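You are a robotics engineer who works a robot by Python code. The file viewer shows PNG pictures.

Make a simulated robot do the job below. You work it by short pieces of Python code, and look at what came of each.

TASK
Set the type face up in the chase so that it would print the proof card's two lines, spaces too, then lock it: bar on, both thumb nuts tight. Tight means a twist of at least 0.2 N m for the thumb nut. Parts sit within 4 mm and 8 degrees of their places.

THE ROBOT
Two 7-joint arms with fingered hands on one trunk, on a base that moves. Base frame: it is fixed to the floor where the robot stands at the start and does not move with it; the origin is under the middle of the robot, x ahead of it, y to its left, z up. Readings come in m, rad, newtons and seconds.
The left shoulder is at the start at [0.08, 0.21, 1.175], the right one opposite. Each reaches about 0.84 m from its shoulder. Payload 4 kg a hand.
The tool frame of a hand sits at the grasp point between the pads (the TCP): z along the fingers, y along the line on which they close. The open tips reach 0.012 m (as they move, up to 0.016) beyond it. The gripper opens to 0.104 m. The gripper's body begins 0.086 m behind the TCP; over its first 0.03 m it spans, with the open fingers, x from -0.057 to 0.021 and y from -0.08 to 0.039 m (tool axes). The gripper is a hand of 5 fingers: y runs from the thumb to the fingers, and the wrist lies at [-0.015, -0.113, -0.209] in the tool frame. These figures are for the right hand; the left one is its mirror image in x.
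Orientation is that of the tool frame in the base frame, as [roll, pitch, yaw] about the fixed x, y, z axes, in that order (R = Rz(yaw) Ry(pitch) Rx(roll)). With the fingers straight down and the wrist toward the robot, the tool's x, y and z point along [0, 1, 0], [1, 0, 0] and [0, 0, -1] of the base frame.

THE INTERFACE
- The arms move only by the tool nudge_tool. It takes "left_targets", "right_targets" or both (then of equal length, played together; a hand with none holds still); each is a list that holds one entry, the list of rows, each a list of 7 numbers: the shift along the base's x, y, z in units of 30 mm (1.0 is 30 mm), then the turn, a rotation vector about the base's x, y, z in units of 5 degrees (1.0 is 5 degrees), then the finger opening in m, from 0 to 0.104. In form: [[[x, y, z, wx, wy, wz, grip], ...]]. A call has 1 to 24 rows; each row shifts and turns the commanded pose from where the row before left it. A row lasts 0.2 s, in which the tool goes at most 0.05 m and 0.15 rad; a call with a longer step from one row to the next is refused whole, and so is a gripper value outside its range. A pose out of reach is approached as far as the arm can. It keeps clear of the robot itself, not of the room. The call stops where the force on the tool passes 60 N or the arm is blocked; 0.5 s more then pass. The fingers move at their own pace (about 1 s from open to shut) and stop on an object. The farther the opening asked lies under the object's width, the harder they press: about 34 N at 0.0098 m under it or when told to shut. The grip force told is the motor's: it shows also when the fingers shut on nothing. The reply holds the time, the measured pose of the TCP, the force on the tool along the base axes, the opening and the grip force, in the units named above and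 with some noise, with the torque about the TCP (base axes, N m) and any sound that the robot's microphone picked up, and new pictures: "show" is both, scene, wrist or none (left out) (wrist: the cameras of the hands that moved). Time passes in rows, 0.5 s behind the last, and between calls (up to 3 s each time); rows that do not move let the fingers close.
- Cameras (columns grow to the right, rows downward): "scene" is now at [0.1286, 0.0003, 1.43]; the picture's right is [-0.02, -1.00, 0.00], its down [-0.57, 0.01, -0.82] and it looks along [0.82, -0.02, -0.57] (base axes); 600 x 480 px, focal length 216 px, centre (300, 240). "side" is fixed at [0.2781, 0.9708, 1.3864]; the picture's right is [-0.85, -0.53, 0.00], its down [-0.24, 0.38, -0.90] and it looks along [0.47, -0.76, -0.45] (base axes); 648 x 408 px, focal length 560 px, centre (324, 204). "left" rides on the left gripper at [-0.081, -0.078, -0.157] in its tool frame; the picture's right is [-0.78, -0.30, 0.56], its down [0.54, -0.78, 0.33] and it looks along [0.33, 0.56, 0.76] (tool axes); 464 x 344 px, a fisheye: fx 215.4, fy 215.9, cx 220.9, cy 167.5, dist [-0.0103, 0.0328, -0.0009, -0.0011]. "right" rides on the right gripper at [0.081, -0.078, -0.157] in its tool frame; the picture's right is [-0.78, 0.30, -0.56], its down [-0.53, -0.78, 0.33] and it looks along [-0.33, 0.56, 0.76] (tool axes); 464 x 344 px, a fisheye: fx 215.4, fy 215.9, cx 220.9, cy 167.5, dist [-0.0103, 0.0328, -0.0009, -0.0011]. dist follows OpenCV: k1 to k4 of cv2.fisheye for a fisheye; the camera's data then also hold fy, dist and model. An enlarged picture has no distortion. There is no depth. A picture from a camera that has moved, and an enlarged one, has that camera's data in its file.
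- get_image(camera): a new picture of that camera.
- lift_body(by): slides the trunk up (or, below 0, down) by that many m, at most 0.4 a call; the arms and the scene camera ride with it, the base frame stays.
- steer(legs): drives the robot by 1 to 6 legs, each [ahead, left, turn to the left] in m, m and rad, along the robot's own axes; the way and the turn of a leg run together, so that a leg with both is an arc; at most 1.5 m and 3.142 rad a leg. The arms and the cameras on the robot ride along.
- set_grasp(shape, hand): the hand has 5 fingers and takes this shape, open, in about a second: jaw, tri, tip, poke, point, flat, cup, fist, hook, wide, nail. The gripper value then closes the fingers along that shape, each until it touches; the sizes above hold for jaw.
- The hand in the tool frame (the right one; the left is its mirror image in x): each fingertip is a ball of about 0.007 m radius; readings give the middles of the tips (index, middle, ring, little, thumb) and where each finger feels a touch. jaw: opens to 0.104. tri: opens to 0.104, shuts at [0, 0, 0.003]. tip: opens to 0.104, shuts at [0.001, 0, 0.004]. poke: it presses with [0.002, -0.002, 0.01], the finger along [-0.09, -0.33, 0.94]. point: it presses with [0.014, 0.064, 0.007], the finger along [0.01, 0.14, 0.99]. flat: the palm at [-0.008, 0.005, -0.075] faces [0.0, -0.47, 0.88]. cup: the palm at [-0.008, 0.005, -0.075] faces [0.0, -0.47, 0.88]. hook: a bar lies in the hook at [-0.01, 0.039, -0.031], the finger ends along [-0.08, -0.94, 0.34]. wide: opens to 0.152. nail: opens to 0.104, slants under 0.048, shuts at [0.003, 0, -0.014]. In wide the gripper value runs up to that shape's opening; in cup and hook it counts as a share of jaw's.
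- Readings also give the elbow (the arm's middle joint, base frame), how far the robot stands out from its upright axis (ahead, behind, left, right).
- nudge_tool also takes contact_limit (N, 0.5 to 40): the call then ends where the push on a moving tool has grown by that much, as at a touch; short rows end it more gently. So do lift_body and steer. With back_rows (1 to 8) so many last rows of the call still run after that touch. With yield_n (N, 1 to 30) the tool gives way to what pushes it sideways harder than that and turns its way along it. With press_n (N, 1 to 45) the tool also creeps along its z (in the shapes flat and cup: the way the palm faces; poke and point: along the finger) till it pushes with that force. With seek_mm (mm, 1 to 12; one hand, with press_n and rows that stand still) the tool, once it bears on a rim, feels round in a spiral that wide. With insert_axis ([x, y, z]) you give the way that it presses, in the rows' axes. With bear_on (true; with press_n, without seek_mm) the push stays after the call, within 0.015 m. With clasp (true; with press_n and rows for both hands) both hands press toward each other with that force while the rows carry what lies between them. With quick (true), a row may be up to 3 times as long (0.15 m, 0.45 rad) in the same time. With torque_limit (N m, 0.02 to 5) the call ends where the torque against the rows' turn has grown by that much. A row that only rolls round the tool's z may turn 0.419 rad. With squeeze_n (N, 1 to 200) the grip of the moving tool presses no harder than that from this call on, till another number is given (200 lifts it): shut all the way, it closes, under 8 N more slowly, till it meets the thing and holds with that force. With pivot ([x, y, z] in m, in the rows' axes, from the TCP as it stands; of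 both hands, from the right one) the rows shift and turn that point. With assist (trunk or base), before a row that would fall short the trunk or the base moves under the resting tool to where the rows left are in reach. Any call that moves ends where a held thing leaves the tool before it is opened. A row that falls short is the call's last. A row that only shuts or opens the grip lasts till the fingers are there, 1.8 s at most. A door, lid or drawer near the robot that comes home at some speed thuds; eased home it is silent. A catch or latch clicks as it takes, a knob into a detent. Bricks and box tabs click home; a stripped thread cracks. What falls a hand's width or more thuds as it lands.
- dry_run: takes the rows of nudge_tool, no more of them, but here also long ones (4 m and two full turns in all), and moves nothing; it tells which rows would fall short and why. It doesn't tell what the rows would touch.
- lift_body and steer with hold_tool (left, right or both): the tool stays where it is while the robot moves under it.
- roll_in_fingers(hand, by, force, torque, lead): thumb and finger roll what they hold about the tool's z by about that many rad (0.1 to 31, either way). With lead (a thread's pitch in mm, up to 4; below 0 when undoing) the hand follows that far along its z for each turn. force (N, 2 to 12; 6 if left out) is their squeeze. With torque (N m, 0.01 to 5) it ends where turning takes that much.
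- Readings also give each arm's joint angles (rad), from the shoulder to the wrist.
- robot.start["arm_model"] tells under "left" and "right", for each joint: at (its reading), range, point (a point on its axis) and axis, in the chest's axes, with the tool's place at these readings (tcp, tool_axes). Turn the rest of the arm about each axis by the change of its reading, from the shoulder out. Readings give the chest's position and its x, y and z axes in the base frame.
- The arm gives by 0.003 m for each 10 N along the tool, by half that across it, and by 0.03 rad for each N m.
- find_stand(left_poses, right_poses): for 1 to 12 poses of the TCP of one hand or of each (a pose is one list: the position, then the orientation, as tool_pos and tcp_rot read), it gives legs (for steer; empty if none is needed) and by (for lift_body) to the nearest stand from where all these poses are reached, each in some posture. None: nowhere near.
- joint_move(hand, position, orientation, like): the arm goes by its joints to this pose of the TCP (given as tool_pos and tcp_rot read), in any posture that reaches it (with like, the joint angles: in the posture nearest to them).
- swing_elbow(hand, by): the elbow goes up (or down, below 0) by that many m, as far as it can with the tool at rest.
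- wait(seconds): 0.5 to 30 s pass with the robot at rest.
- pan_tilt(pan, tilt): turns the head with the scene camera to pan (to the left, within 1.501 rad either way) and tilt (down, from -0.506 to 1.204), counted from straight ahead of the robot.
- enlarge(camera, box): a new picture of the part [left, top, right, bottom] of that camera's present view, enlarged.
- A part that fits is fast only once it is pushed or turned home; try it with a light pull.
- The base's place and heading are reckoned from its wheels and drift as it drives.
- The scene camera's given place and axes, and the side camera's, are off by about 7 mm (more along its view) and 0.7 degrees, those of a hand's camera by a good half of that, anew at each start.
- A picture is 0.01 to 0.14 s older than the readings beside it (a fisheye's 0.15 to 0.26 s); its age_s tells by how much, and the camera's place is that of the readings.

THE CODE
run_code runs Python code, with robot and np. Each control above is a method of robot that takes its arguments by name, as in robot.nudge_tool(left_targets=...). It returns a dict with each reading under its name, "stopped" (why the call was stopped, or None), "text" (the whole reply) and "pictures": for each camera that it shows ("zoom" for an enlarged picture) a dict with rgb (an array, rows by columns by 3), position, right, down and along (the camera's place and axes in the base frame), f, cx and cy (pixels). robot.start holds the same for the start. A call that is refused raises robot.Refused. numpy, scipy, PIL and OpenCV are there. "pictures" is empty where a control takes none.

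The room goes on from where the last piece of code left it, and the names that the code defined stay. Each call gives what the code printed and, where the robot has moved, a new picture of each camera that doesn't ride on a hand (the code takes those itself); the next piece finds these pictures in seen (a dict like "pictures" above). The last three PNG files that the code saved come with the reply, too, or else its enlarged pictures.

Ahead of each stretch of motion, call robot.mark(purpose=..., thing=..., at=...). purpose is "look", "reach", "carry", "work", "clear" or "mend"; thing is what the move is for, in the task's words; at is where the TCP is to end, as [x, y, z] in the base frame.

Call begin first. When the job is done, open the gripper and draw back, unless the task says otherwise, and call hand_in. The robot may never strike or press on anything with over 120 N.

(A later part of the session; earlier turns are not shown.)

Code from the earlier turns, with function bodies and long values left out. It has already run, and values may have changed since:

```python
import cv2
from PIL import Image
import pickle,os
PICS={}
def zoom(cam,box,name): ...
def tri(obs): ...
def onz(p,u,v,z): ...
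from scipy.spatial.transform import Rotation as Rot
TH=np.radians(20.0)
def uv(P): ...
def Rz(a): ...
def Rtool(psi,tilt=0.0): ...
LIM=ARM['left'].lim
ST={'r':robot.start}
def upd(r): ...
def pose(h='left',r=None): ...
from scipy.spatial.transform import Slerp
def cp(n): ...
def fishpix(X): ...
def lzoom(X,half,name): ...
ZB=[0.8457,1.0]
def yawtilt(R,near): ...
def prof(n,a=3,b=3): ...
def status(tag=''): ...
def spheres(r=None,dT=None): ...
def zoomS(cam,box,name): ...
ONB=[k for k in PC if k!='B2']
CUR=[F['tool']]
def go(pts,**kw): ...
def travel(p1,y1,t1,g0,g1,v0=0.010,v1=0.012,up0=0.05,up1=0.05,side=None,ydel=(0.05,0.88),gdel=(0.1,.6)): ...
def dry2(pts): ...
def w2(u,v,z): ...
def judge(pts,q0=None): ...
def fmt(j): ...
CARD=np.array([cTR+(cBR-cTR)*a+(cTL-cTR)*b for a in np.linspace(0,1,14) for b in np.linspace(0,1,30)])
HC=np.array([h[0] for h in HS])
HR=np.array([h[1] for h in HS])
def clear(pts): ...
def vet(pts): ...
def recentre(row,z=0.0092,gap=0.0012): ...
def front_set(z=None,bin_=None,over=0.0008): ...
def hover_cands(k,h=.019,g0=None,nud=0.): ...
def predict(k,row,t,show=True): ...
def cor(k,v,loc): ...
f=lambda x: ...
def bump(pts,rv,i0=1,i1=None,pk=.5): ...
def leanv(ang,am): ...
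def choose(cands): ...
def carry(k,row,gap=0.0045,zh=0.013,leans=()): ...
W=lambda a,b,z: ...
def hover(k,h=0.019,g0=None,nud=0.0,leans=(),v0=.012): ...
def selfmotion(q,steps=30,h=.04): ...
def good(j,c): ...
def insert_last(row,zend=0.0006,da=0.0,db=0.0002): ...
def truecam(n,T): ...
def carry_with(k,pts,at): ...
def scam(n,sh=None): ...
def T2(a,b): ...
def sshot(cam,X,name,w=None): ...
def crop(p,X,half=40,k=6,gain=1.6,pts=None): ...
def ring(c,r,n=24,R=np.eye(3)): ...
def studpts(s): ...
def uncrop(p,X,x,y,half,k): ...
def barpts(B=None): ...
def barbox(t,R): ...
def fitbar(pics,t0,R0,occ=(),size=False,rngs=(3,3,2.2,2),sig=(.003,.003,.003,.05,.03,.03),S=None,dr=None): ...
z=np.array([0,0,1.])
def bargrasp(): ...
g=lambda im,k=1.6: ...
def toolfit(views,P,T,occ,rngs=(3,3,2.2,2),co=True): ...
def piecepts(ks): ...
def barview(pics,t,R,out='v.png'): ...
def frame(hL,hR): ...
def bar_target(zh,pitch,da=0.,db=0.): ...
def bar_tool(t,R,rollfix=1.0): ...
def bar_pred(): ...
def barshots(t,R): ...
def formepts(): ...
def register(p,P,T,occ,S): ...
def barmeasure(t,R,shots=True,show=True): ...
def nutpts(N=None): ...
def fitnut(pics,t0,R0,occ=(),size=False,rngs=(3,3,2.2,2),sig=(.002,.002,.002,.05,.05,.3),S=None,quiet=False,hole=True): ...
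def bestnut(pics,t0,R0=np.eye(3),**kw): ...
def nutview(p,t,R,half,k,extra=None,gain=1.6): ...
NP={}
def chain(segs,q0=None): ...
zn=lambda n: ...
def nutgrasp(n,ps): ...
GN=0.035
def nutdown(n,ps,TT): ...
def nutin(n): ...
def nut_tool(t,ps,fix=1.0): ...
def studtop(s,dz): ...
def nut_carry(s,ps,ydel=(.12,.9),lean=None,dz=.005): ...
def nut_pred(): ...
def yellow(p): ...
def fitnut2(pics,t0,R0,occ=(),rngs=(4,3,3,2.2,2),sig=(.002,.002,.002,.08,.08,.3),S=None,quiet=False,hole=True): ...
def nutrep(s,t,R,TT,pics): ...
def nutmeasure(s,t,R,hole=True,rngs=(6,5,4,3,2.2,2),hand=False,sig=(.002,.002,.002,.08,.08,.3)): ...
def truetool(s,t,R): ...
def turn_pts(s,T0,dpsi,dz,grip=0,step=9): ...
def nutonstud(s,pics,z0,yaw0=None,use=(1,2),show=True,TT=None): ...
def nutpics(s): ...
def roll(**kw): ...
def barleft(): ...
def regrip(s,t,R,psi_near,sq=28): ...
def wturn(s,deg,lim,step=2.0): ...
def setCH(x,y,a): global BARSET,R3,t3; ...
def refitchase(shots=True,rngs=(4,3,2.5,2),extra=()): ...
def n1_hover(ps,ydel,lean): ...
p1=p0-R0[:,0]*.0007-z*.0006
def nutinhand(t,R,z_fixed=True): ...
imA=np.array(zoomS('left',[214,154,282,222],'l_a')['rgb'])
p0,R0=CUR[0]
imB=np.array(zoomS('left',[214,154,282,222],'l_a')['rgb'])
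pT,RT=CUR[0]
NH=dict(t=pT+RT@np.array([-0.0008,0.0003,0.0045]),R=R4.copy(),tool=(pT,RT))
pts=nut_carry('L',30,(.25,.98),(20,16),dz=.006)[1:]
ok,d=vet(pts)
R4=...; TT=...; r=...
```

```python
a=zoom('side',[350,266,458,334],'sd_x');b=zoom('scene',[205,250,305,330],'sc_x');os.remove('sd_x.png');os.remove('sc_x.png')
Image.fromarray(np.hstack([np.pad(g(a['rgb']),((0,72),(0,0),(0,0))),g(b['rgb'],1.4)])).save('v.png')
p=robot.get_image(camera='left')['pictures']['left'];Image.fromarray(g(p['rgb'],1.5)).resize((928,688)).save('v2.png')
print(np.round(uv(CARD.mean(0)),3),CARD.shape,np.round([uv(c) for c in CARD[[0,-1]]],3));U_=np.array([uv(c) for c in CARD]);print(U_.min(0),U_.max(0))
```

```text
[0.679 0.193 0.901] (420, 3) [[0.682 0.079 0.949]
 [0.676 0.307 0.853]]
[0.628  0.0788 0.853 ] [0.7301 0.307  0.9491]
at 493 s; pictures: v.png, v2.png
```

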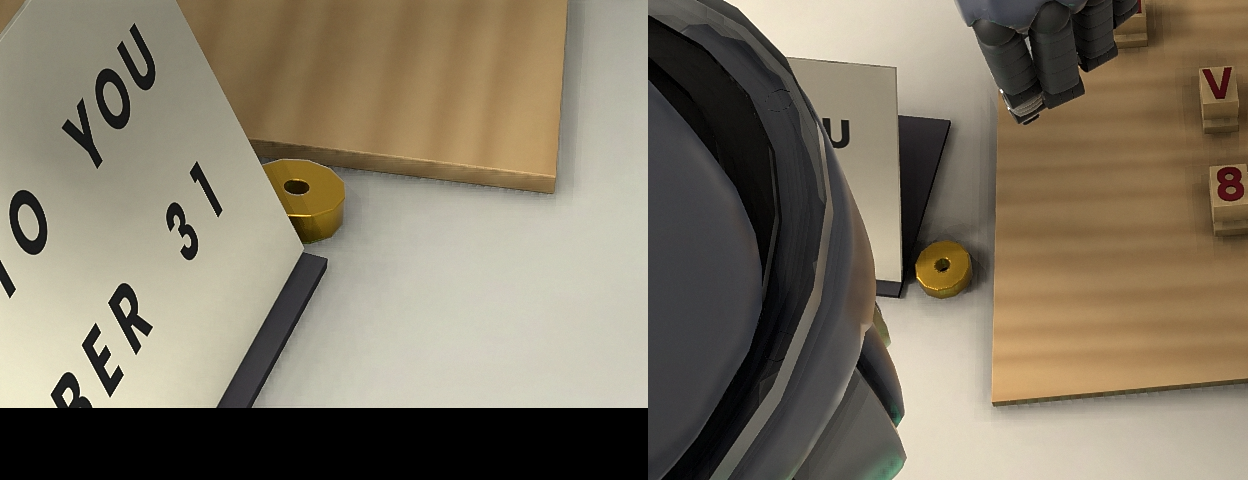

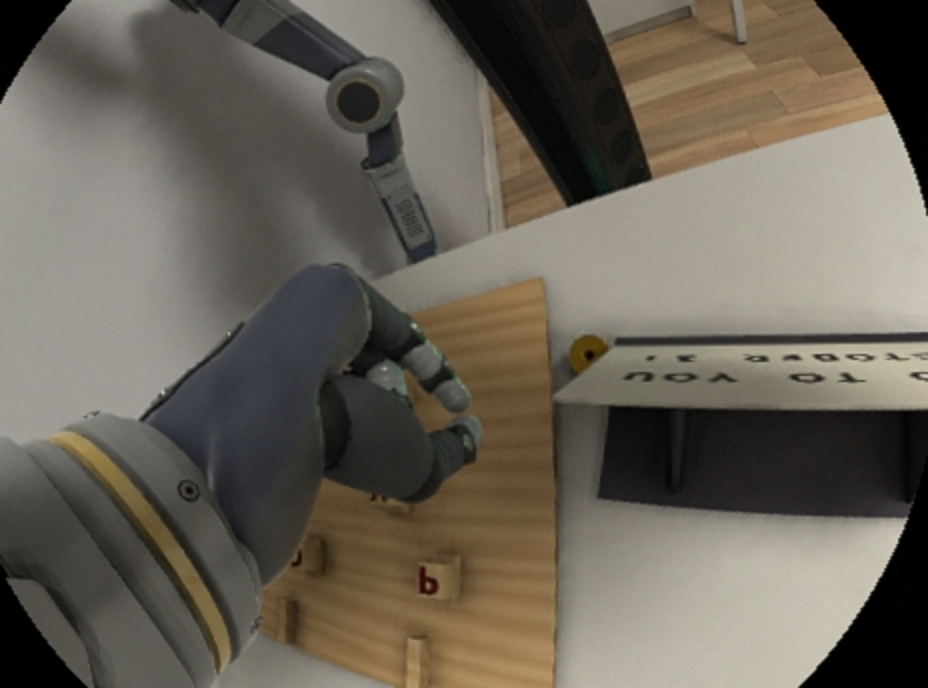

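```python
sd=scam('sd_x');sc=scam('sc_x')
def T1(a,b):
    X,res=tri([(sd,a[0]+.5,a[1]+.5),(sc,b[0]-648+.5,b[1]+.5)]);return X,res
M_={}
for n,(a,b) in {'hole':((296,187),(942,264)),'board corner top':((555,178),(993,402)),'base corner top':((327,259),(900,294)),'panel bottom':((304,248),(902,281))}.items():
    X,res=T1(a,b);M_[n]=X;print(n,np.round(uv(X),4),res)
ZT=M_['hole'][2]-.009;print('table',ZT)
print('base back corner',uv(onz(sc,951-648,121,M_['base corner top'][2])),'board edge',uv(onz(sc,1000-648,90,ZB[0])),uv(onz(sc,995-648,260,ZB[0])))
print('card top corner ray',[uv(onz(sc,897-648,68,zz)) for zz in(.945,.949,.953)])
lzoom(M_['hole'],45,'l_x');lzoom(w2(.6815,.079,.949),30,'l_y')
pics=[(sd,False,1),(sc,False,1)];cardocc=[]
res=[fitnut2(pics[1:],M_['hole'],Rz(TH+np.radians(a)),sig=(.002,.002,.0003,.005,.005,.3),quiet=True) for a in(0,10,20)];t,R,rms,n=min(res,key=lambda r_:r_[2]/r_[3]**.5);print(uv(t),rms,n,np.degrees(np.arctan2(R[1,0],R[0,0])-TH)%30)
Image.fromarray(np.hstack([nutview(sd,t,R,100,2),nutview(sc,t,R,66,3,gain=1.4),cv2.resize(g(PICS['l_x']['rgb']),(400,400)),cv2.resize(g(PICS['l_y']['rgb']),(400,400))])).save('v.png');os.remove('l_x.png');os.remove('l_y.png')
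NP['n1']=[t,Rz(np.arctan2(R[1,0],R[0,0]))]
```

```text
hole [0.6319 0.0713 0.8584] [0.2 0.2]
board corner top [0.565  0.0476 0.8543] [0.1 0.1]
base corner top [0.6219 0.0916 0.8518] [0.5 0.5]
panel bottom [0.6278 0.0906 0.8535] [0.2 0.2]
table 0.8494481007708657
base back corner [0.717  0.0708 0.8518] board edge [0.7312 0.0452 0.8553] [0.6335 0.0472 0.8553]
card top corner ray [array([0.6845, 0.0792, 0.945 ]), array([0.6816, 0.0782, 0.949 ]), array([0.6786, 0.0773, 0.953 ])]
[0.6321 0.0716 0.8584] 0.4464501227781072 69 23.8551859577147
at 493 s; pictures: v.png
```

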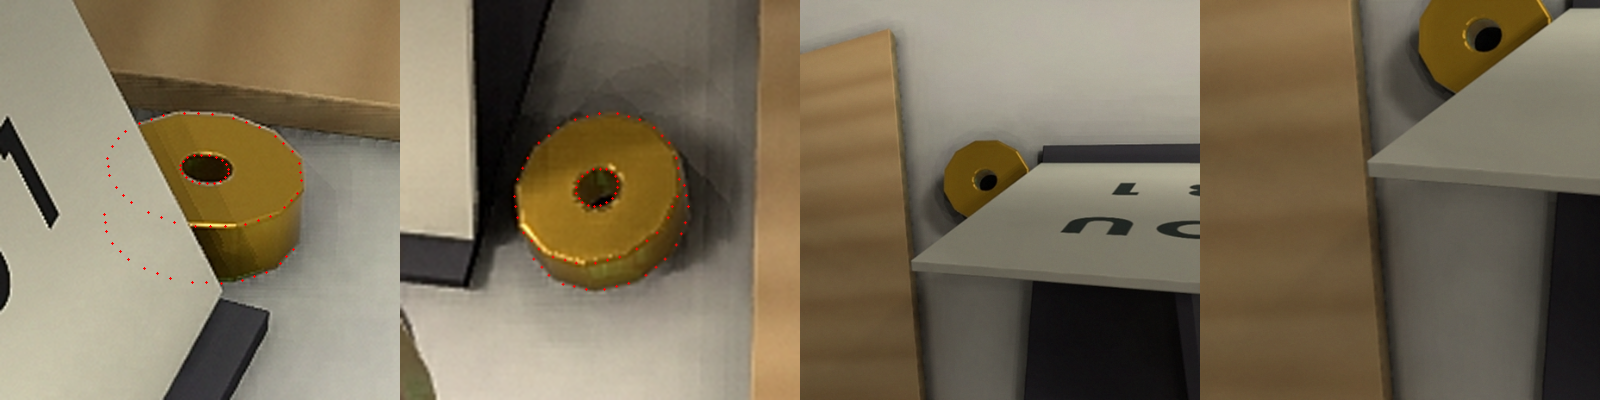

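```python
cb=np.array([.6278,.0906,.8535]);ct=np.array([.6816,.0782,.949]);cd=np.array([np.sin(np.radians(12.5)),np.cos(np.radians(12.5)),0])
CF=np.array([w2(*(cb+(ct-cb)*s+cd*d)) for s in np.linspace(0,1,45) for d in(0,.004,.008,.014,.02,.03,.04,.055,.07,.09,.12)])
b0=np.array([.6219,.0916,.852]);b1=np.array([.717,.0708,.852])
CB=np.array([w2(*(b0+(b1-b0)*s)) for s in np.linspace(0,1,40)]+[w2(*(b0+cd*d)) for d in np.arange(.002,.08,.002)])
BE=np.array([w2(u_,.047,.8553) for u_ in np.arange(.565,.73,.002)])
def gaps(p,R,H=None,Hr=None,tipz=-.02):
    H=HC if H is None else H;Hr=HR if Hr is None else Hr;C=p+H@R.T;out=[]
    for Q in(CF,CB,BE):
        d=(np.linalg.norm(C[:,None]-Q[None],axis=2)-Hr[:,None]).min(1);out.append((round(d.min()*1000,1),int(d.argmin())))
    return out
# rough nail-shape model: tips drawn up by 16 mm
Hn=HC.copy();Hn[:6,2]-=np.linspace(.016,.008,6);Hn[18:24,2]-=np.linspace(.017,.006,6);Hn[:6,1]-=np.linspace(.002,.006,6);Hn[18:24,1]+=np.linspace(.003,.008,6)
tn=NP['n1'][0];CUR[0]=pose();ST['yaw']=yawtilt(CUR[0][1],TH-np.radians(160))[0];print(np.degrees(ST['yaw']-TH))
for ps in(-192,-200,-208,-215):
    for tl in(0,-6,-12,-18):
        R1=Rtool(TH+np.radians(ps),np.radians(tl));p1=np.r_[tn[:2],ZT+.008]-R1@[0,0,-.013]
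        pts=travel(p1,TH+np.radians(ps),np.radians(tl),0,0,v0=0,v1=.02,up0=.005,up1=.02);j=judge(pts);Q=j['Q'];m=np.minimum(Q-LIM[:,0],LIM[:,1]-Q).min(0)
        print(ps,tl,gaps(p1,R1,Hn),fmt(j),'j',m.argmin()+1,np.round(Q[-1][4:],2))
```

```text
-159.6566794388345
-192 0 [(np.float64(-4.4), 70), (np.float64(7.7), 6), (np.float64(6.8), 6)] phi 85..87 end 87 q6 1.75 ez 1.11 dq 0.10 mar 0.16 j 6 [ 1.76 -1.79 -2.22]
-192 -6 [(np.float64(3.8), 17), (np.float64(7.9), 6), (np.float64(6.6), 6)] phi 85..89 end 89 q6 1.75 ez 1.11 dq 0.08 mar 0.15 j 6 [ 1.75 -1.79 -2.12]
-192 -12 [(np.float64(11.7), 17), (np.float64(8.1), 6), (np.float64(6.4), 6)] phi 85..91 end 91 q6 1.75 ez 1.12 dq 0.07 mar 0.14 j 6 [ 1.75 -1.8  -2.02]
-192 -18 [(np.float64(16.8), 18), (np.float64(8.3), 6), (np.float64(6.2), 6)] phi 85..93 end 93 q6 1.75 ez 1.12 dq 0.06 mar 0.13 j 6 [ 1.75 -1.81 -1.92]
-200 0 [(np.float64(0.1), 70), (np.float64(10.4), 18), (np.float64(2.3), 6)] phi 85..88 end 88 q6 1.75 ez 1.11 dq 0.09 mar 0.13 j 6 [ 1.73 -1.82 -2.29]
-200 -6 [(np.float64(9.7), 70), (np.float64(10.4), 18), (np.float64(2.1), 6)] phi 85..90 end 90 q6 1.75 ez 1.12 dq 0.08 mar 0.12 j 6 [ 1.72 -1.82 -2.19]
-200 -12 [(np.float64(14.2), 18), (np.float64(10.4), 18), (np.float64(1.9), 6)] phi 85..92 end 92 q6 1.75 ez 1.12 dq 0.07 mar 0.12 j 6 [ 1.71 -1.82 -2.08]
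-200 -18 [(np.float64(14.2), 18), (np.float64(10.4), 18), (np.float64(1.7), 6)] phi 85..94 end 94 q6 1.75 ez 1.13 dq 0.07 mar 0.10 j 6 [ 1.71 -1.83 -1.98]
-208 0 [(np.float64(5.3), 70), (np.float64(7.5), 18), (np.float64(-1.9), 6)] phi 85..88 end 88 q6 1.75 ez 1.11 dq 0.09 mar 0.10 j 6 [ 1.69 -1.84 -2.37]
-208 -6 [(np.float64(11.6), 18), (np.float64(7.5), 18), (np.float64(-2.0), 6)] phi 85..90 end 90 q6 1.75 ez 1.12 dq 0.08 mar 0.10 j 6 [ 1.68 -1.84 -2.26]
-208 -12 [(np.float64(11.6), 18), (np.float64(7.5), 18), (np.float64(-2.2), 6)] phi 85..92 end 92 q6 1.75 ez 1.12 dq 0.07 mar 0.09 j 6 [ 1.67 -1.84 -2.15]
-208 -18 [(np.float64(11.6), 18), (np.float64(7.5), 18), (np.float64(-2.4), 6)] phi 85..94 end 94 q6 1.75 ez 1.13 dq 0.07 mar 0.08 j 6 [ 1.66 -1.85 -2.04]
-215 0 [(np.float64(9.3), 18), (np.float64(4.9), 18), (np.float64(-4.9), 6)] phi 85..89 end 89 q6 1.75 ez 1.11 dq 0.09 mar 0.08 j 6 [ 1.66 -1.86 -2.43]
-215 -6 [(np.float64(9.3), 18), (np.float64(4.9), 18), (np.float64(-5.0), 6)] phi 85..91 end 91 q6 1.75 ez 1.12 dq 0.08 mar 0.08 j 6 [ 1.64 -1.86 -2.32]
-215 -12 [(np.float64(9.3), 18), (np.float64(4.9), 18), (np.float64(-5.2), 6)] phi 85..93 end 93 q6 1.75 ez 1.13 dq 0.07 mar 0.08 j 6 [ 1.62 -1.86 -2.2 ]
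-215 -18 [(np.float64(9.3), 18), (np.float64(4.9), 18), (np.float64(-5.3), 6)] phi 85..95 end 95 q6 1.75 ez 1.13 dq 0.08 mar 0.07 j 6 [ 1.61 -1.87 -2.09]
at 493 s; pictures: none, as the robot has not moved
```

```python
robot.mark(purpose='mend',thing='fallen thumb nut',at=(tn+[0,0,-.013]).tolist())
r=upd(robot.set_grasp(shape='nail',hand='left'));print(r['left_gripper_width'],r['left_fingertips'],r['stopped']);CUR[0]=pose()
psN,tlN=-198,-7;RN=Rtool(TH+np.radians(psN),np.radians(tlN));pN=np.r_[tn[:2],ZT+.008]-RN@[0,0,-.013]
pre=pN+z*.052-w2(0,.012,0)-w2(.004,0,0)
p0,R0=CUR[0];S_=Slerp([0,1],Rot.from_matrix([R0,RN]));pts=[(p0+(pre-p0)*a,S_(min(1,a*1.05)).as_matrix(),0.036) for a in prof(7)]+[(pre,RN,.036)]*3
Ho=HC.copy();Ho[:18,1]-=np.linspace(.036,.010,18);Ho[18:30,1]+=np.linspace(.036,.008,12)
print([gaps(p,R,Ho if i<3 else Hn)[0][0] for i,(p,R,_) in enumerate(pts)]);j=judge(pts);print(fmt(j),dry2(pts))
```

```text
0.0938 [[-0.0001, 0.0529, 0.004], [0.0086, -0.0046, -0.047], [0.0247, -0.0067, -0.0548], [0.0361, -0.0089, -0.0622], [0.0001, -0.057, 0.0013]] None
[np.float64(48.3), np.float64(44.8), np.float64(39.4), np.float64(24.5), np.float64(24.4), np.float64(24.5), np.float64(23.3), np.float64(23.3), np.float64(23.3), np.float64(23.3)]
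phi 85..89 end 89 q6 1.75 ez 1.14 dq 0.07 mar 0.12 (True, 'every row is in reach (10 of 10 rows)')
at 494 s; pictures: scene, side
```

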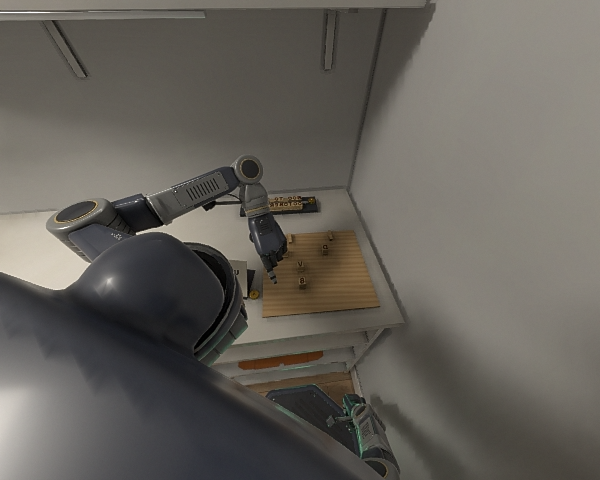

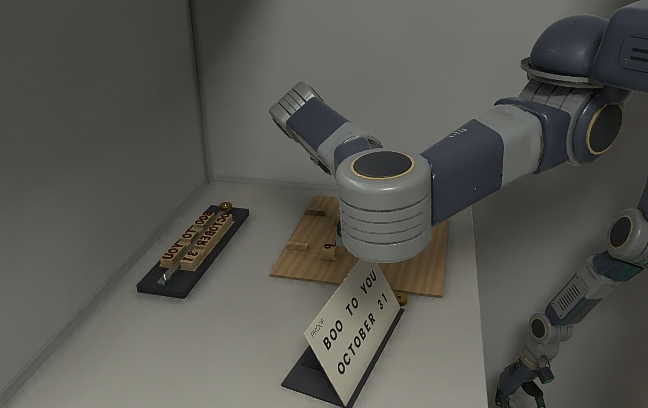

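```python
r=go(pts);status('pre');print(r['left_fingertips'],np.round(r['left_joint angles'],2))
pT,RT=pose();X=pT+RT@[0,0,-.012]
sshot('side',X,'sd_f');sshot('scene',X,'sc_f');lzoom(X+RT@[0,0,.015],70,'l_f');os.remove('l_f.png')
ft=np.array(r['left_fingertips']);mk=[pT+RT@ft[0],pT+RT@ft[4]]
Image.fromarray(np.hstack([crop(scam('sd_f'),X,half=150,k=2,gain=1.9,pts=mk),crop(scam('sc_f'),X,half=100,k=3,gain=1.6,pts=mk),cv2.resize(g(PICS['l_f']['rgb'],1.8),(600,600))])).save('v.png')
```

```text
pre t 497.8 pos [0.6286 0.0624 0.8962] err mm [-0.4  1.2 -0.3] rot [-0.47  0.02  0.46] F [-0.3, 0.8, -0.3] w 0.0367 0.0 phi 100.0
[[-0.0022, 0.0249, -0.0139], [0.0074, -0.0037, -0.0478], [0.0247, -0.0067, -0.0548], [0.0349, -0.0081, -0.0622], [-0.0017, -0.0263, -0.016]] [ 1.38  1.59 -1.86  1.93  1.97 -1.73 -2.12]
at 498 s; pictures: scene, side, v.png
```

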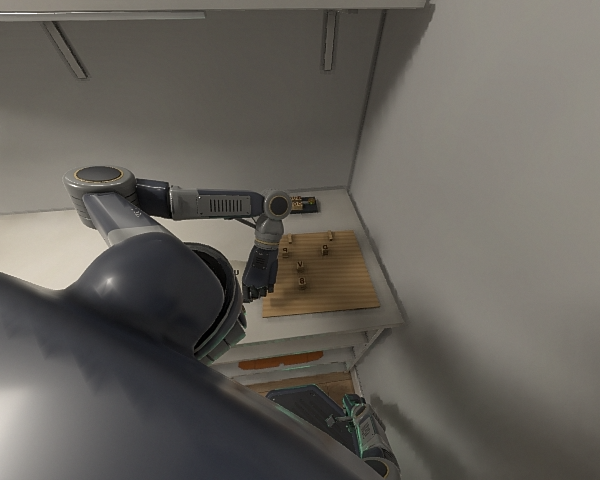

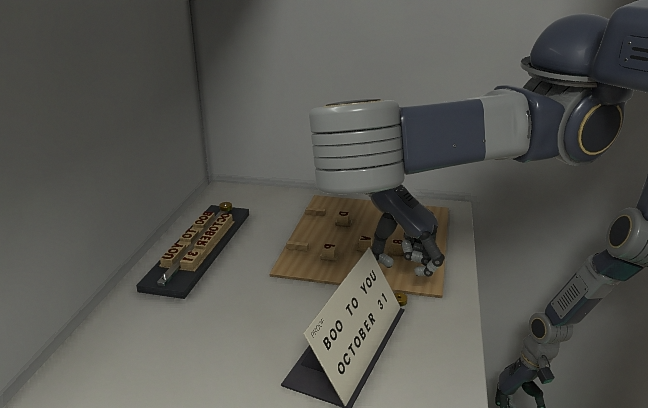

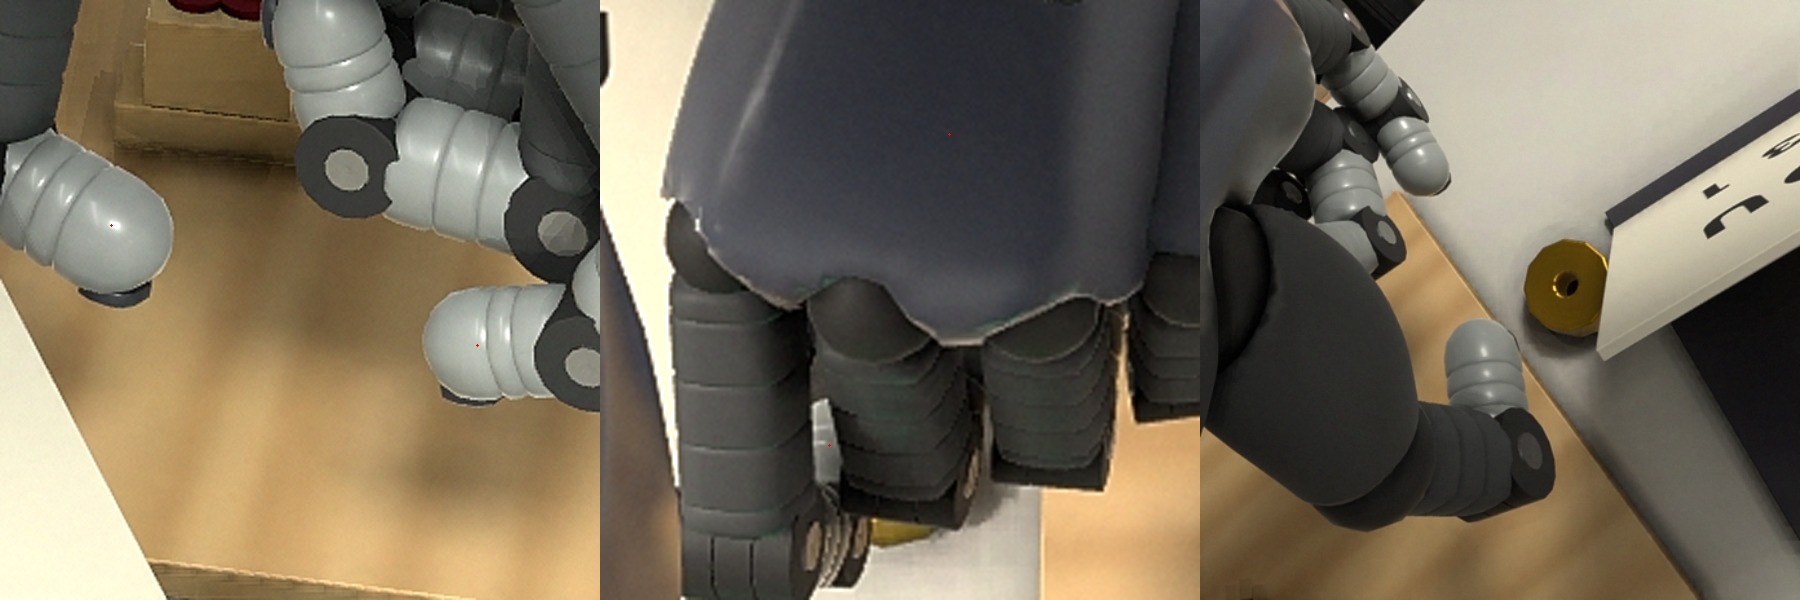

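```python
def tablefit():
    t,R=NP['n1'];lzoom(t,30,'l_n1');zoomS('left',[215,195,335,315],'l_n3');lzoom(t+w2(-.03,-.015,0),62,'l_n2')
    P,T,K,Nn=nutpts();P=t+P@R.T;T=T@R.T;i=(K!=1)|(((cp('l_n1')['position']-P)*(Nn@R.T)).sum(1)>0.01);P2,T2_,B2=piecepts(ONB)
    n_=np.cross(w2(*cd),w2(*(ct-cb)));n_/=np.linalg.norm(n_);e=w2(*(ct-cb));L_=np.linalg.norm(e);Rc_=np.c_[e/L_,w2(*cd),np.cross(e/L_,w2(*cd))]
    cardbox=[(w2(*((cb+ct)/2+cd*.11)),Rc_,np.array([L_/2+.001,.1115,.002]))]
    TT=toolfit(['l_n1','l_n2','l_n3'],np.vstack([P[i],P2]),np.vstack([T[i],T2_]),B2+cardbox)
    p=truecam('l_n2',TT);ims=[nutview(truecam('l_n1',TT),t,R,200,1,gain=1.8),cv2.resize(crop(p,t+w2(-.02,-.01,0),half=230,k=1,pts=np.vstack([CF[::11],CB[:40],BE]),gain=1.7),(400,400))]
    for n in('l_n1','l_n2','l_n3'):os.remove(n+'.png')
    sshot('side',t+z*.04,'sd_f');ims.append(cv2.resize(crop(scam('sd_f'),t+z*.04,half=200,k=1,pts=np.vstack([CF[::11]]),gain=1.7),(400,400)))
    Image.fromarray(np.hstack(ims)).save('v.png');print('  nut in tool',np.round(TT[1].T@(t-TT[0])*1000,1));return TT
TT=tablefit()
for ps,tl in((-201,-4),(-201,-6),(-201,-8)):
    R1=Rtool(TH+np.radians(ps),np.radians(tl));p1=np.r_[tn[:2],ZT+.0085]-R1@[-.0023,-.0005,-.015]
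    E=(CF[::11][::4]-p1)@R1;print(ps,tl,np.round(E*1000).astype(int).tolist(),gaps(p1,R1,Hn))
```

```text
tool fit rms 0.64 [44, 45, 47] d [ 2.   1.1 -1.3] [ 0.   -0.03  0.  ] true-aim [ 0.2  1.5 -1.3] [-0.45  0.01  0.25]
  nut in tool [-5.3  0.1 37.7]
-201 -4 [[-18, 10, -9], [-19, 5, -18], [-21, 0, -27], [-22, -5, -35], [-23, -10, -44], [-25, -14, -52], [-26, -19, -61], [-27, -24, -70], [-29, -29, -78], [-30, -34, -87], [-31, -39, -96], [-33, -44, -104]] [(np.float64(9.1), 70), (np.float64(11.7), 18), (np.float64(-0.6), 6)]
-201 -6 [[-18, 10, -9], [-20, 5, -17], [-21, 0, -26], [-23, -5, -35], [-24, -10, -43], [-26, -14, -52], [-28, -19, -60], [-29, -24, -69], [-31, -29, -77], [-32, -34, -86], [-34, -39, -94], [-36, -44, -103]] [(np.float64(12.2), 70), (np.float64(11.6), 18), (np.float64(-0.6), 6)]
-201 -8 [[-18, 10, -8], [-20, 5, -17], [-22, 0, -25], [-23, -5, -34], [-25, -10, -42], [-27, -14, -51], [-29, -19, -59], [-31, -24, -68], [-33, -29, -76], [-35, -34, -85], [-37, -39, -93], [-39, -44, -102]] [(np.float64(15.0), 17), (np.float64(11.5), 18), (np.float64(-0.7), 6)]
at 498 s; pictures: v.png
```

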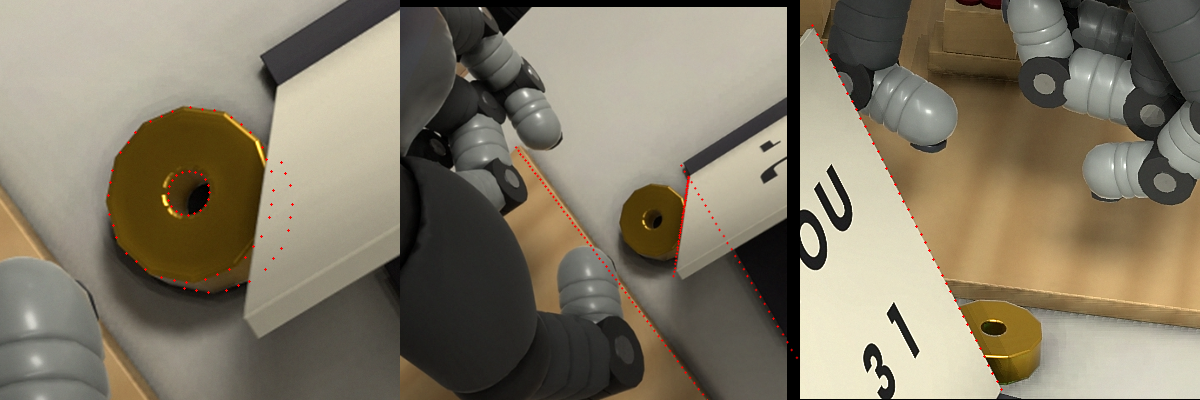

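```python
CUR[0]=TT;GNN=0.036;RN=Rtool(TH+np.radians(-201),np.radians(-6));pN=np.r_[tn[:2],ZT+.009]-RN@[-.0023,-.0005,-.0155];pre=pN+z*.003
p0,R0=TT;S_=Slerp([0,1],Rot.from_matrix([R0,RN]));pts=[]
for a in prof(6):
    b=min(1,a*1.5);pts.append((np.r_[p0[:2]+(pre-p0)[:2]*b,p0[2]+(pre-p0)[2]*a],S_(b).as_matrix(),GNN))
pts+=[pts[-1]]*3;print([gaps(p,R,Hn)[0][0] for p,R,_ in pts],fmt(judge(pts)),dry2(pts))
r=go(pts,contact_limit=2.5);status('down');print(r.get('left_touch'),r['left_fingertips'])
TT=tablefit()
```

```text
[np.float64(20.8), np.float64(18.6), np.float64(14.7), np.float64(12.0), np.float64(12.0), np.float64(12.2), np.float64(12.2), np.float64(12.2), np.float64(12.2)] phi 100..101 end 101 q6 1.67 ez 1.16 dq 0.04 mar 0.28 (True, 'every row is in reach (9 of 9 rows)')
down t 500.6 pos [0.6305 0.0708 0.8473] err mm [-0.8 -0.6  1.5] rot [ 0.53  0.02 -0.15] F [0.2, 0.3, 0.0] w 0.0367 0.0 phi 100.0
None [[-0.0022, 0.0249, -0.0139], [0.0074, -0.0037, -0.0478], [0.0247, -0.0067, -0.0548], [0.0349, -0.0081, -0.0622], [-0.0013, -0.0257, -0.0146]]
  tool fit rms 0.78 [33, 29, 31] d [ 1.5  1.1 -0.5] [-0.02 -0.    0.  ] true-aim [0.1 0.3 0.3] [ 0.39 -0.08 -0.3 ]
  nut in tool [ -1.7  -0.4 -12.2]
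at 501 s; pictures: scene, side, v.png
```

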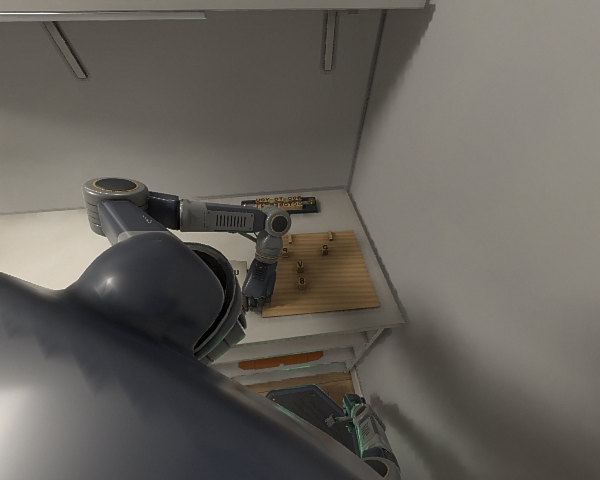

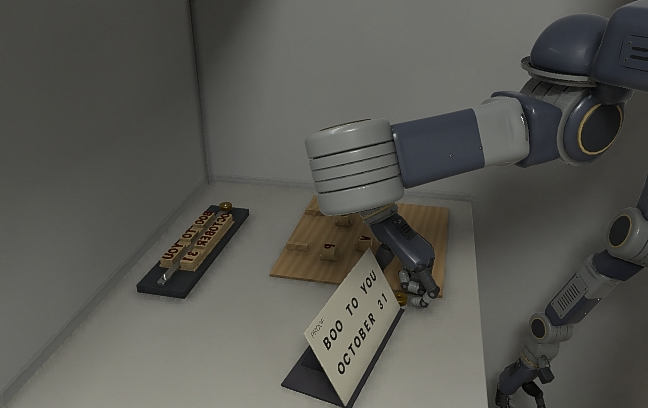

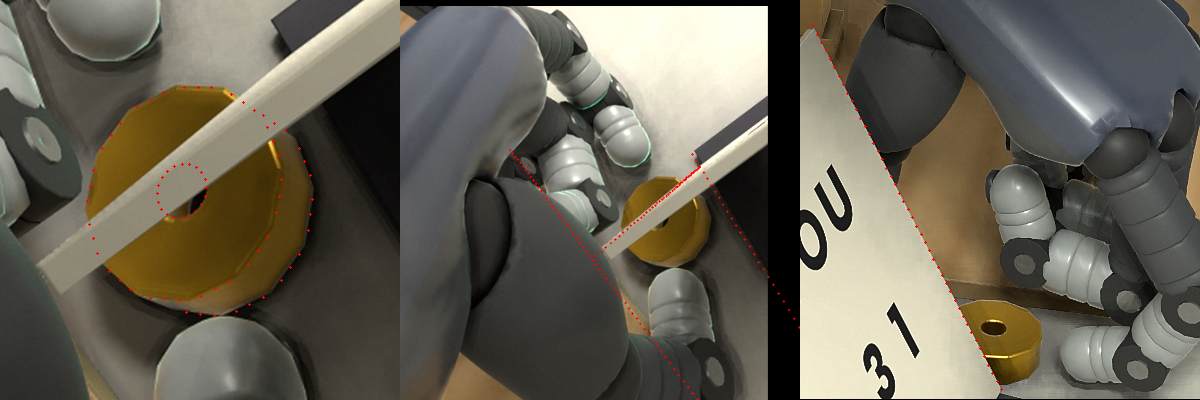

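```python
CUR[0]=TT;p0,R0=TT;p1=p0-z*.0018+R0[:,0]*.0004
r=go([(p1,R0,GNN)]*7+[(p1,R0,0.0)],squeeze_n=5,press_n=3.0);CUR[0]=pose();status('grasp');print(r.get('left_touch'),np.array(r['left_fingertips'])[[0,4]].tolist(),(pose()[0][2]-ZT)*1000,r.get('left_mean force'))
TT=tablefit();im=np.array(Image.open('v.png'));Image.fromarray(np.hstack([im[:,:400],cv2.resize(crop(scam('sd_f'),tn,half=100,k=4,gain=1.9),(400,400)),im[:,800:]])).save('v.png')
```

```text
grasp t 503.1 pos [0.6304 0.0707 0.8429] err mm [-0.9 -0.7 -1.4] rot [0.15 0.1  0.14] F [0.0, 0.7, 3.4] w 0.0222 5.1 phi 100.0
[[-0.0041, 0.0135, -0.011], None, None, None, [-0.0024, -0.0153, -0.0153]] [[-0.0033, 0.017, -0.0143], [-0.0035, -0.0198, -0.0147]] -6.548100770865761 [-0.18, 0.64, 2.8]
  tool fit rms 0.77 [28, 31, 33] d [ 1.4  1.2 -0.5] [-0.01  0.01  0.01] true-aim [0.7 0.6 0.2] [-0.16 -0.06 -0.1 ]
  nut in tool [ -2.5  -0.6 -15.1]
at 503 s; pictures: scene, side, v.png
```

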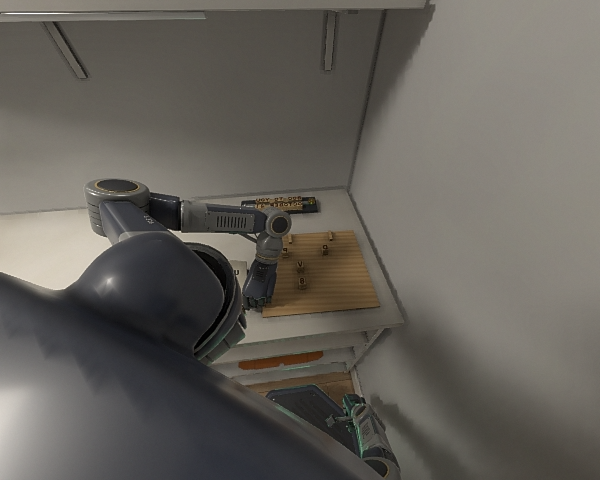

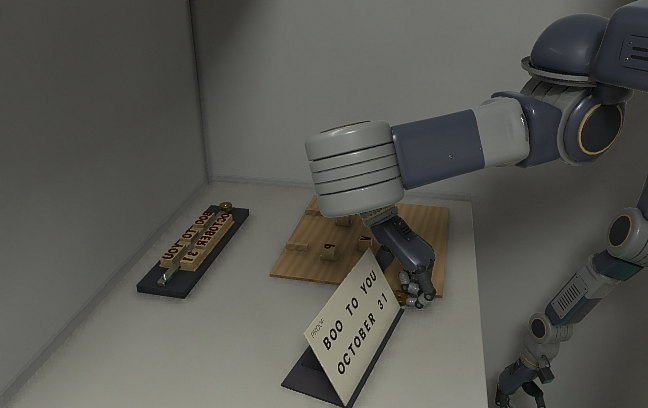

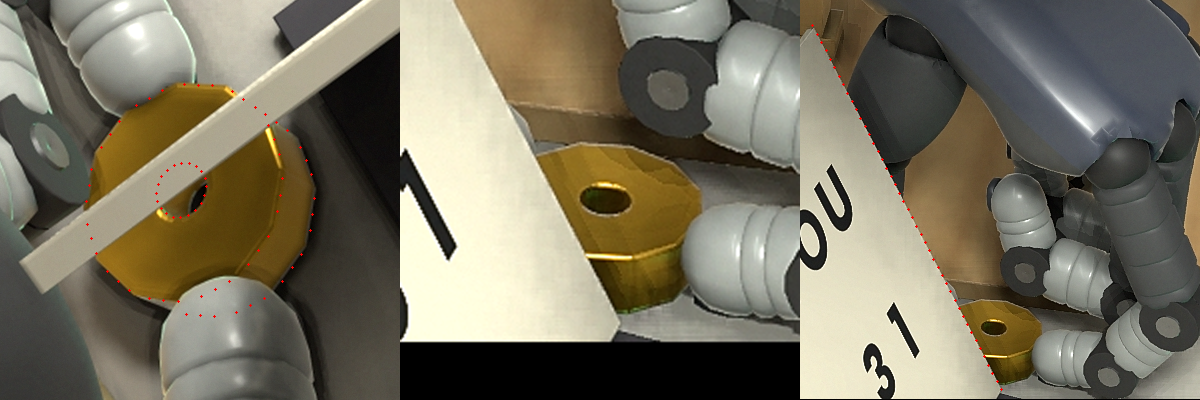

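```python
def nutpix(name='l_a'):
    X=pose()[0]+pose()[1]@np.array([-.0025,-.0006,-.013]);u,v=BOX0 if BOX0 else fishpix(X)[0].astype(int);p=zoomS('left',[int(u-30),int(v-30),int(u+30),int(v+30)],name);os.remove(name+'.png');return np.array(p['rgb']),(int(u),int(v))
BOX0=None;imA,BOX0=nutpix();CUR[0]=TT;p0,R0=TT;NH=dict(t=tn.copy(),R=NP['n1'][1].copy(),tool=TT);up=-R0[:,2]
r=go([(p0+up*d,R0,0) for d in(.003,.009,.014,.014,.014,.014,.014,.014)]);status('lifted');print(r.get('left_touch'),np.array(r['left_fingertips'])[[0,4]].tolist(),r.get('left_mean force'))
imB,_=nutpix();sshot('side',tn+z*.02,'sd_f')
Image.fromarray(np.hstack([g(imA,1.7),g(imB,1.7),cv2.resize(crop(scam('sd_f'),tn+z*.012,half=100,k=4,gain=1.9),(464,464))])).save('v.png')
```

```text
lifted t 504.9 pos [0.6299 0.0697 0.8568] err mm [-0.8 -0.2 -0.2] rot [0.16 0.06 0.1 ] F [-0.7, -0.1, -0.6] w 0.0211 3.8 phi 100.0
[[-0.0044, 0.0129, -0.012], None, None, None, [-0.0029, -0.0129, -0.0157]] [[-0.0018, 0.0173, -0.0134], [-0.0038, -0.0182, -0.0152]] [0.1, 0.13, -0.34]
at 505 s; pictures: scene, side, v.png
```

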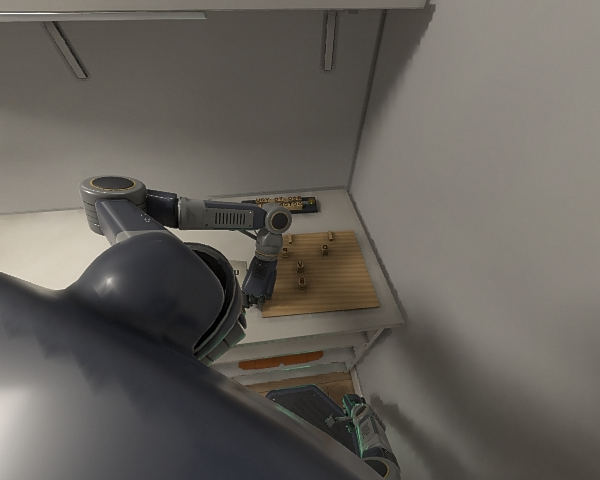

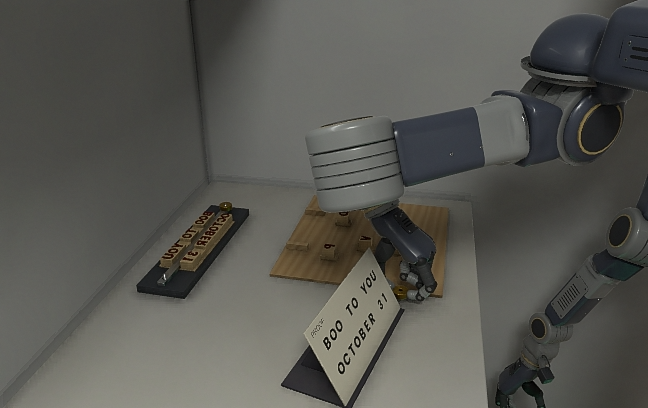

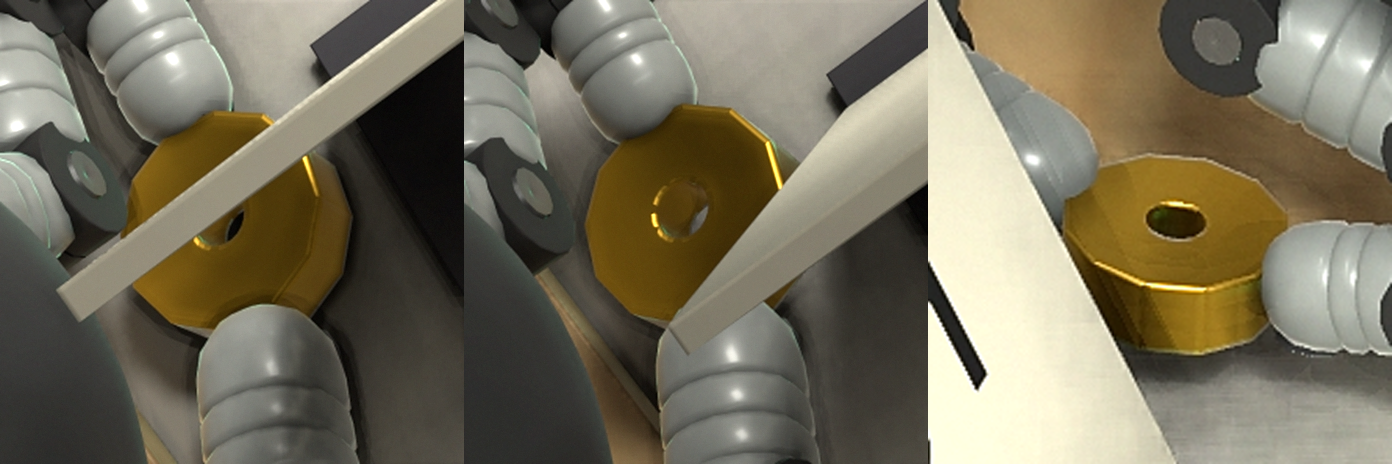

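```python
HC0=HC.copy();HC=Hn.copy();CARD=np.vstack([CARD,CF[::5]])
def n1_carry(ps,ydel,lean,sv,pk=.5):
    pH,RH=nut_tool(studtop('L',.0055),ps);yH,tH=yawtilt(RH,TH+np.radians(ps));p0,R0=CUR[0];cur=CUR[0]
    first=[(p0+w2(0,-.003,.005),R0,0),(p0+w2(.001,-.012,.016),R0,0)];CUR[0]=first[-1][:2]
    pts=travel(pH+z*.012,yH,tH,0,0,v0=0,v1=0,up0=.028,up1=.025,ydel=ydel,side=w2(0,sv,0));CUR[0]=cur
    n=len(pts);dR=Rot.from_matrix(RH@Rtool(yH,tH).T).as_rotvec();pts=[(p,Rot.from_rotvec(dR*i/(n-1)).as_matrix()@R,g_) for i,(p,R,g_) in enumerate(pts)]
    pts=first+pts+[(pH+z*d,RH,0) for d in(.005,.001,0,0,0,0)]
    return bump(pts,leanv(*lean),i0=3,i1=len(pts)-7,pk=pk) if lean else pts
for yd in((.15,.95),(.25,.98)):
    for sv in(-.06,-.09):
        for lean in(None,(340,14),(320,16),(0,16)):
            pts=n1_carry(25,yd,lean,sv);j2=judge(pts);c=clear(pts[1::2]+pts[-1:]);c5=clear(pts[5::2]);Q=j2['Q'];m=np.minimum(Q-LIM[:,0],LIM[:,1]-Q).min(0);print(yd,sv,lean,good(j2,c),fmt(j2),c,c5[0],'j',m.argmin()+1,len(pts))
```

```text
(0.15, 0.95) -0.06 None False phi 97..148 end 146 q6 0.24 ez 1.17 dq 0.33 mar 0.03 [0.027 0.241 0.034] 0.03 j 3 41
(0.15, 0.95) -0.06 (340, 14) False phi 99..129 end 129 q6 0.39 ez 1.17 dq 0.26 mar 0.23 [0.027 0.241 0.034] 0.03 j 1 41
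(0.15, 0.95) -0.06 (320, 16) False phi 98..122 end 121 q6 0.38 ez 1.17 dq 0.27 mar 0.16 [0.027 0.241 0.034] 0.03 j 1 41
(0.15, 0.95) -0.06 (0, 16) False phi 100..130 end 130 q6 0.44 ez 1.17 dq 0.24 mar 0.24 [0.027 0.241 0.034] 0.031 j 6 41
(0.15, 0.95) -0.09 None False phi 96..148 end 146 q6 0.24 ez 1.17 dq 0.32 mar 0.03 [0.027 0.234 0.034] 0.042 j 3 41
(0.15, 0.95) -0.09 (340, 14) False phi 99..127 end 127 q6 0.40 ez 1.17 dq 0.25 mar 0.24 [0.027 0.234 0.034] 0.042 j 6 41
(0.15, 0.95) -0.09 (320, 16) False phi 98..120 end 119 q6 0.40 ez 1.17 dq 0.26 mar 0.20 [0.027 0.234 0.034] 0.042 j 1 41
(0.15, 0.95) -0.09 (0, 16) False phi 99..129 end 129 q6 0.45 ez 1.17 dq 0.24 mar 0.24 [0.027 0.234 0.034] 0.042 j 6 41
(0.25, 0.98) -0.06 None False phi 96..148 end 146 q6 0.28 ez 1.17 dq 0.36 mar 0.03 [0.023 0.238 0.034] 0.023 j 3 42
(0.25, 0.98) -0.06 (340, 14) False phi 99..139 end 139 q6 0.38 ez 1.17 dq 0.26 mar 0.16 [0.023 0.238 0.034] 0.023 j 3 42
(0.25, 0.98) -0.06 (320, 16) False phi 97..135 end 135 q6 0.35 ez 1.17 dq 0.28 mar 0.18 [0.023 0.238 0.034] 0.023 j 6 42
(0.25, 0.98) -0.06 (0, 16) False phi 100..137 end 137 q6 0.42 ez 1.17 dq 0.25 mar 0.17 [0.023 0.238 0.034] 0.023 j 6 42
(0.25, 0.98) -0.09 None False phi 96..147 end 146 q6 0.28 ez 1.16 dq 0.34 mar 0.03 [0.027 0.232 0.034] 0.037 j 3 42
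(0.25, 0.98) -0.09 (340, 14) False phi 99..137 end 137 q6 0.39 ez 1.17 dq 0.26 mar 0.18 [0.027 0.231 0.034] 0.037 j 6 42
(0.25, 0.98) -0.09 (320, 16) False phi 98..132 end 132 q6 0.37 ez 1.17 dq 0.27 mar 0.18 [0.027 0.231 0.034] 0.037 j 6 42
(0.25, 0.98) -0.09 (0, 16) False phi 100..136 end 136 q6 0.43 ez 1.17 dq 0.24 mar 0.18 [0.027 0.23  0.034] 0.037 j 6 42
at 505 s; pictures: none, as the robot has not moved
```

```python
res=[]
for yd in((.1,.7),(.1,.82),(.06,.75)):
    for sv in(-.10,-.14):
        for lean in((320,16),(335,18),(310,18)):
            for pk in(.4,.5):
                pts=n1_carry(20,yd,lean,sv,pk);j2=judge(pts);c=clear(pts[1::2]+pts[-1:]);Q=j2['Q'];m=np.minimum(Q-LIM[:,0],LIM[:,1]-Q).min(0)
                res.append((not good(j2,c),-min(j2['mar'],.25)*100+max(0,j2['pmax']-105)+max(0,80-j2['pmin'])+40*max(0,.6-j2['q6']),yd,sv,lean,pk,fmt(j2),c,int(m.argmin()+1),len(pts)))
for r_ in sorted(res,key=lambda r_:r_[:2])[:10]:print(r_)
```

```text
(False, np.float64(-18.667295726304058), (0.1, 0.82), -0.14, (335, 18), 0.4, 'phi 98..110 end 100 q6 0.58 ez 1.17 dq 0.21 mar 0.26', array([0.027, 0.233, 0.032]), 1, 41)
(False, np.float64(-17.891280435601313), (0.06, 0.75), -0.14, (335, 18), 0.4, 'phi 90..108 end 90 q6 0.64 ez 1.13 dq 0.21 mar 0.21', array([0.027, 0.24 , 0.032]), 1, 42)
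(False, np.float64(-17.06239511698084), (0.06, 0.75), -0.14, (335, 18), 0.5, 'phi 89..110 end 89 q6 0.63 ez 1.13 dq 0.22 mar 0.23', array([0.027, 0.236, 0.032]), 1, 42)
(False, np.float64(-16.67779613491743), (0.1, 0.82), -0.14, (335, 18), 0.5, 'phi 98..112 end 98 q6 0.58 ez 1.16 dq 0.22 mar 0.27', array([0.027, 0.233, 0.032]), 6, 41)
(False, np.float64(-16.121488291043832), (0.1, 0.7), -0.14, (335, 18), 0.4, 'phi 88..108 end 88 q6 0.65 ez 1.13 dq 0.21 mar 0.20', array([0.027, 0.229, 0.032]), 1, 43)
(False, np.float64(-15.535260691534177), (0.1, 0.7), -0.14, (335, 18), 0.5, 'phi 86..110 end 86 q6 0.63 ez 1.12 dq 0.23 mar 0.21', array([0.027, 0.226, 0.032]), 1, 43)
(False, np.float64(-14.614611793356936), (0.1, 0.82), -0.14, (310, 18), 0.4, 'phi 93..104 end 93 q6 0.54 ez 1.14 dq 0.22 mar 0.17', array([0.027, 0.233, 0.032]), 1, 41)
(False, np.float64(-14.597338462868489), (0.06, 0.75), -0.14, (320, 16), 0.4, 'phi 88..105 end 88 q6 0.59 ez 1.13 dq 0.22 mar 0.16', array([0.027, 0.242, 0.032]), 1, 42)
(False, np.float64(-14.114674574266115), (0.1, 0.82), -0.14, (320, 16), 0.4, 'phi 98..108 end 99 q6 0.53 ez 1.16 dq 0.23 mar 0.21', array([0.027, 0.233, 0.032]), 1, 41)
(False, np.float64(-13.193361532992546), (0.1, 0.82), -0.14, (320, 16), 0.5, 'phi 95..110 end 95 q6 0.51 ez 1.15 dq 0.24 mar 0.22', array([0.027, 0.233, 0.032]), 1, 41)
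at 505 s; pictures: none, as the robot has not moved
```

```python
def boxgap(pts,boxes,extra=None,skip=0):
    out=[]
    for p,R,_ in pts:
        C=p+HC@R.T;Rr=HR
        if extra is not None:C=np.vstack([C,p+R@extra[0]]);Rr=np.r_[HR,extra[1]]
        out.append(min((np.linalg.norm(np.maximum(np.abs((C-c)@Rb_)-h,0),axis=1)-Rr).min() for c,Rb_,h in boxes))
    return np.round(np.array(out)*1000).astype(int)
pts=n1_carry(20,(.1,.82),(335,18),-.14,.4);print(boxgap(pts,piecepts(ONB)[2]+formepts()[2],([-.0025,0,-.0105],.0135)))
ok,d=vet(pts);print(ok,d)
if ok:
    robot.mark(purpose='carry',thing='second thumb nut',at=pts[-1][0].tolist());r=go(pts);status('carried');print(r.get('left_touch'),np.array(r['left_fingertips'])[[0,4]].tolist(),r.get('left_mean force'))
    if not r['stopped']:t4,R4,TT,pics=nutmeasure('L',*nut_pred(),rngs=(9,7,5,4,3,2.2,2))
```

```text
[75 69 66 56 51 48 46 45 43 42 37 31 26 24 24 24 25 29 34 41 50 59 69 77 83 77 67 57 49 41 35 28 24 31 24 17 13 12 12 12 12]
True phi 98..110 end 100 q6 0.58 ez 1.17 dq 0.21 mar 0.26 [0.018 0.233 0.032]
carried t 513.6 pos [1.0086 0.1146 0.8778] err mm [-0.6 -2.1 -2.1] rot [-0.05  0.26  0.2 ] F [-0.1, -0.1, -0.2] w 0.0211 3.2 phi 104.0
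[[-0.0043, 0.0119, -0.0124], None, None, None, [-0.0031, -0.0135, -0.0146]] [[-0.0035, 0.0174, -0.0132], [-0.0038, -0.0182, -0.0152]] [-0.2, -0.24, -0.11]
  reg [([0.36, -0.59], 330), ([-0.01, -0.14], 912)]
  nut fit rms 0.61 [21, 2, 7, 4] d [ 0.01 -0.02 -0.01] [ 0.2 -0.  -0.6]
  nut bottom-stud [-0.73 -1.08  4.72] bottom z 28.02 lean a,b [-0.1 -2.8] yaw 3.2 in tool [ -3.7   1.3 -15.1]
at 514 s; pictures: scene, side, v.png
```

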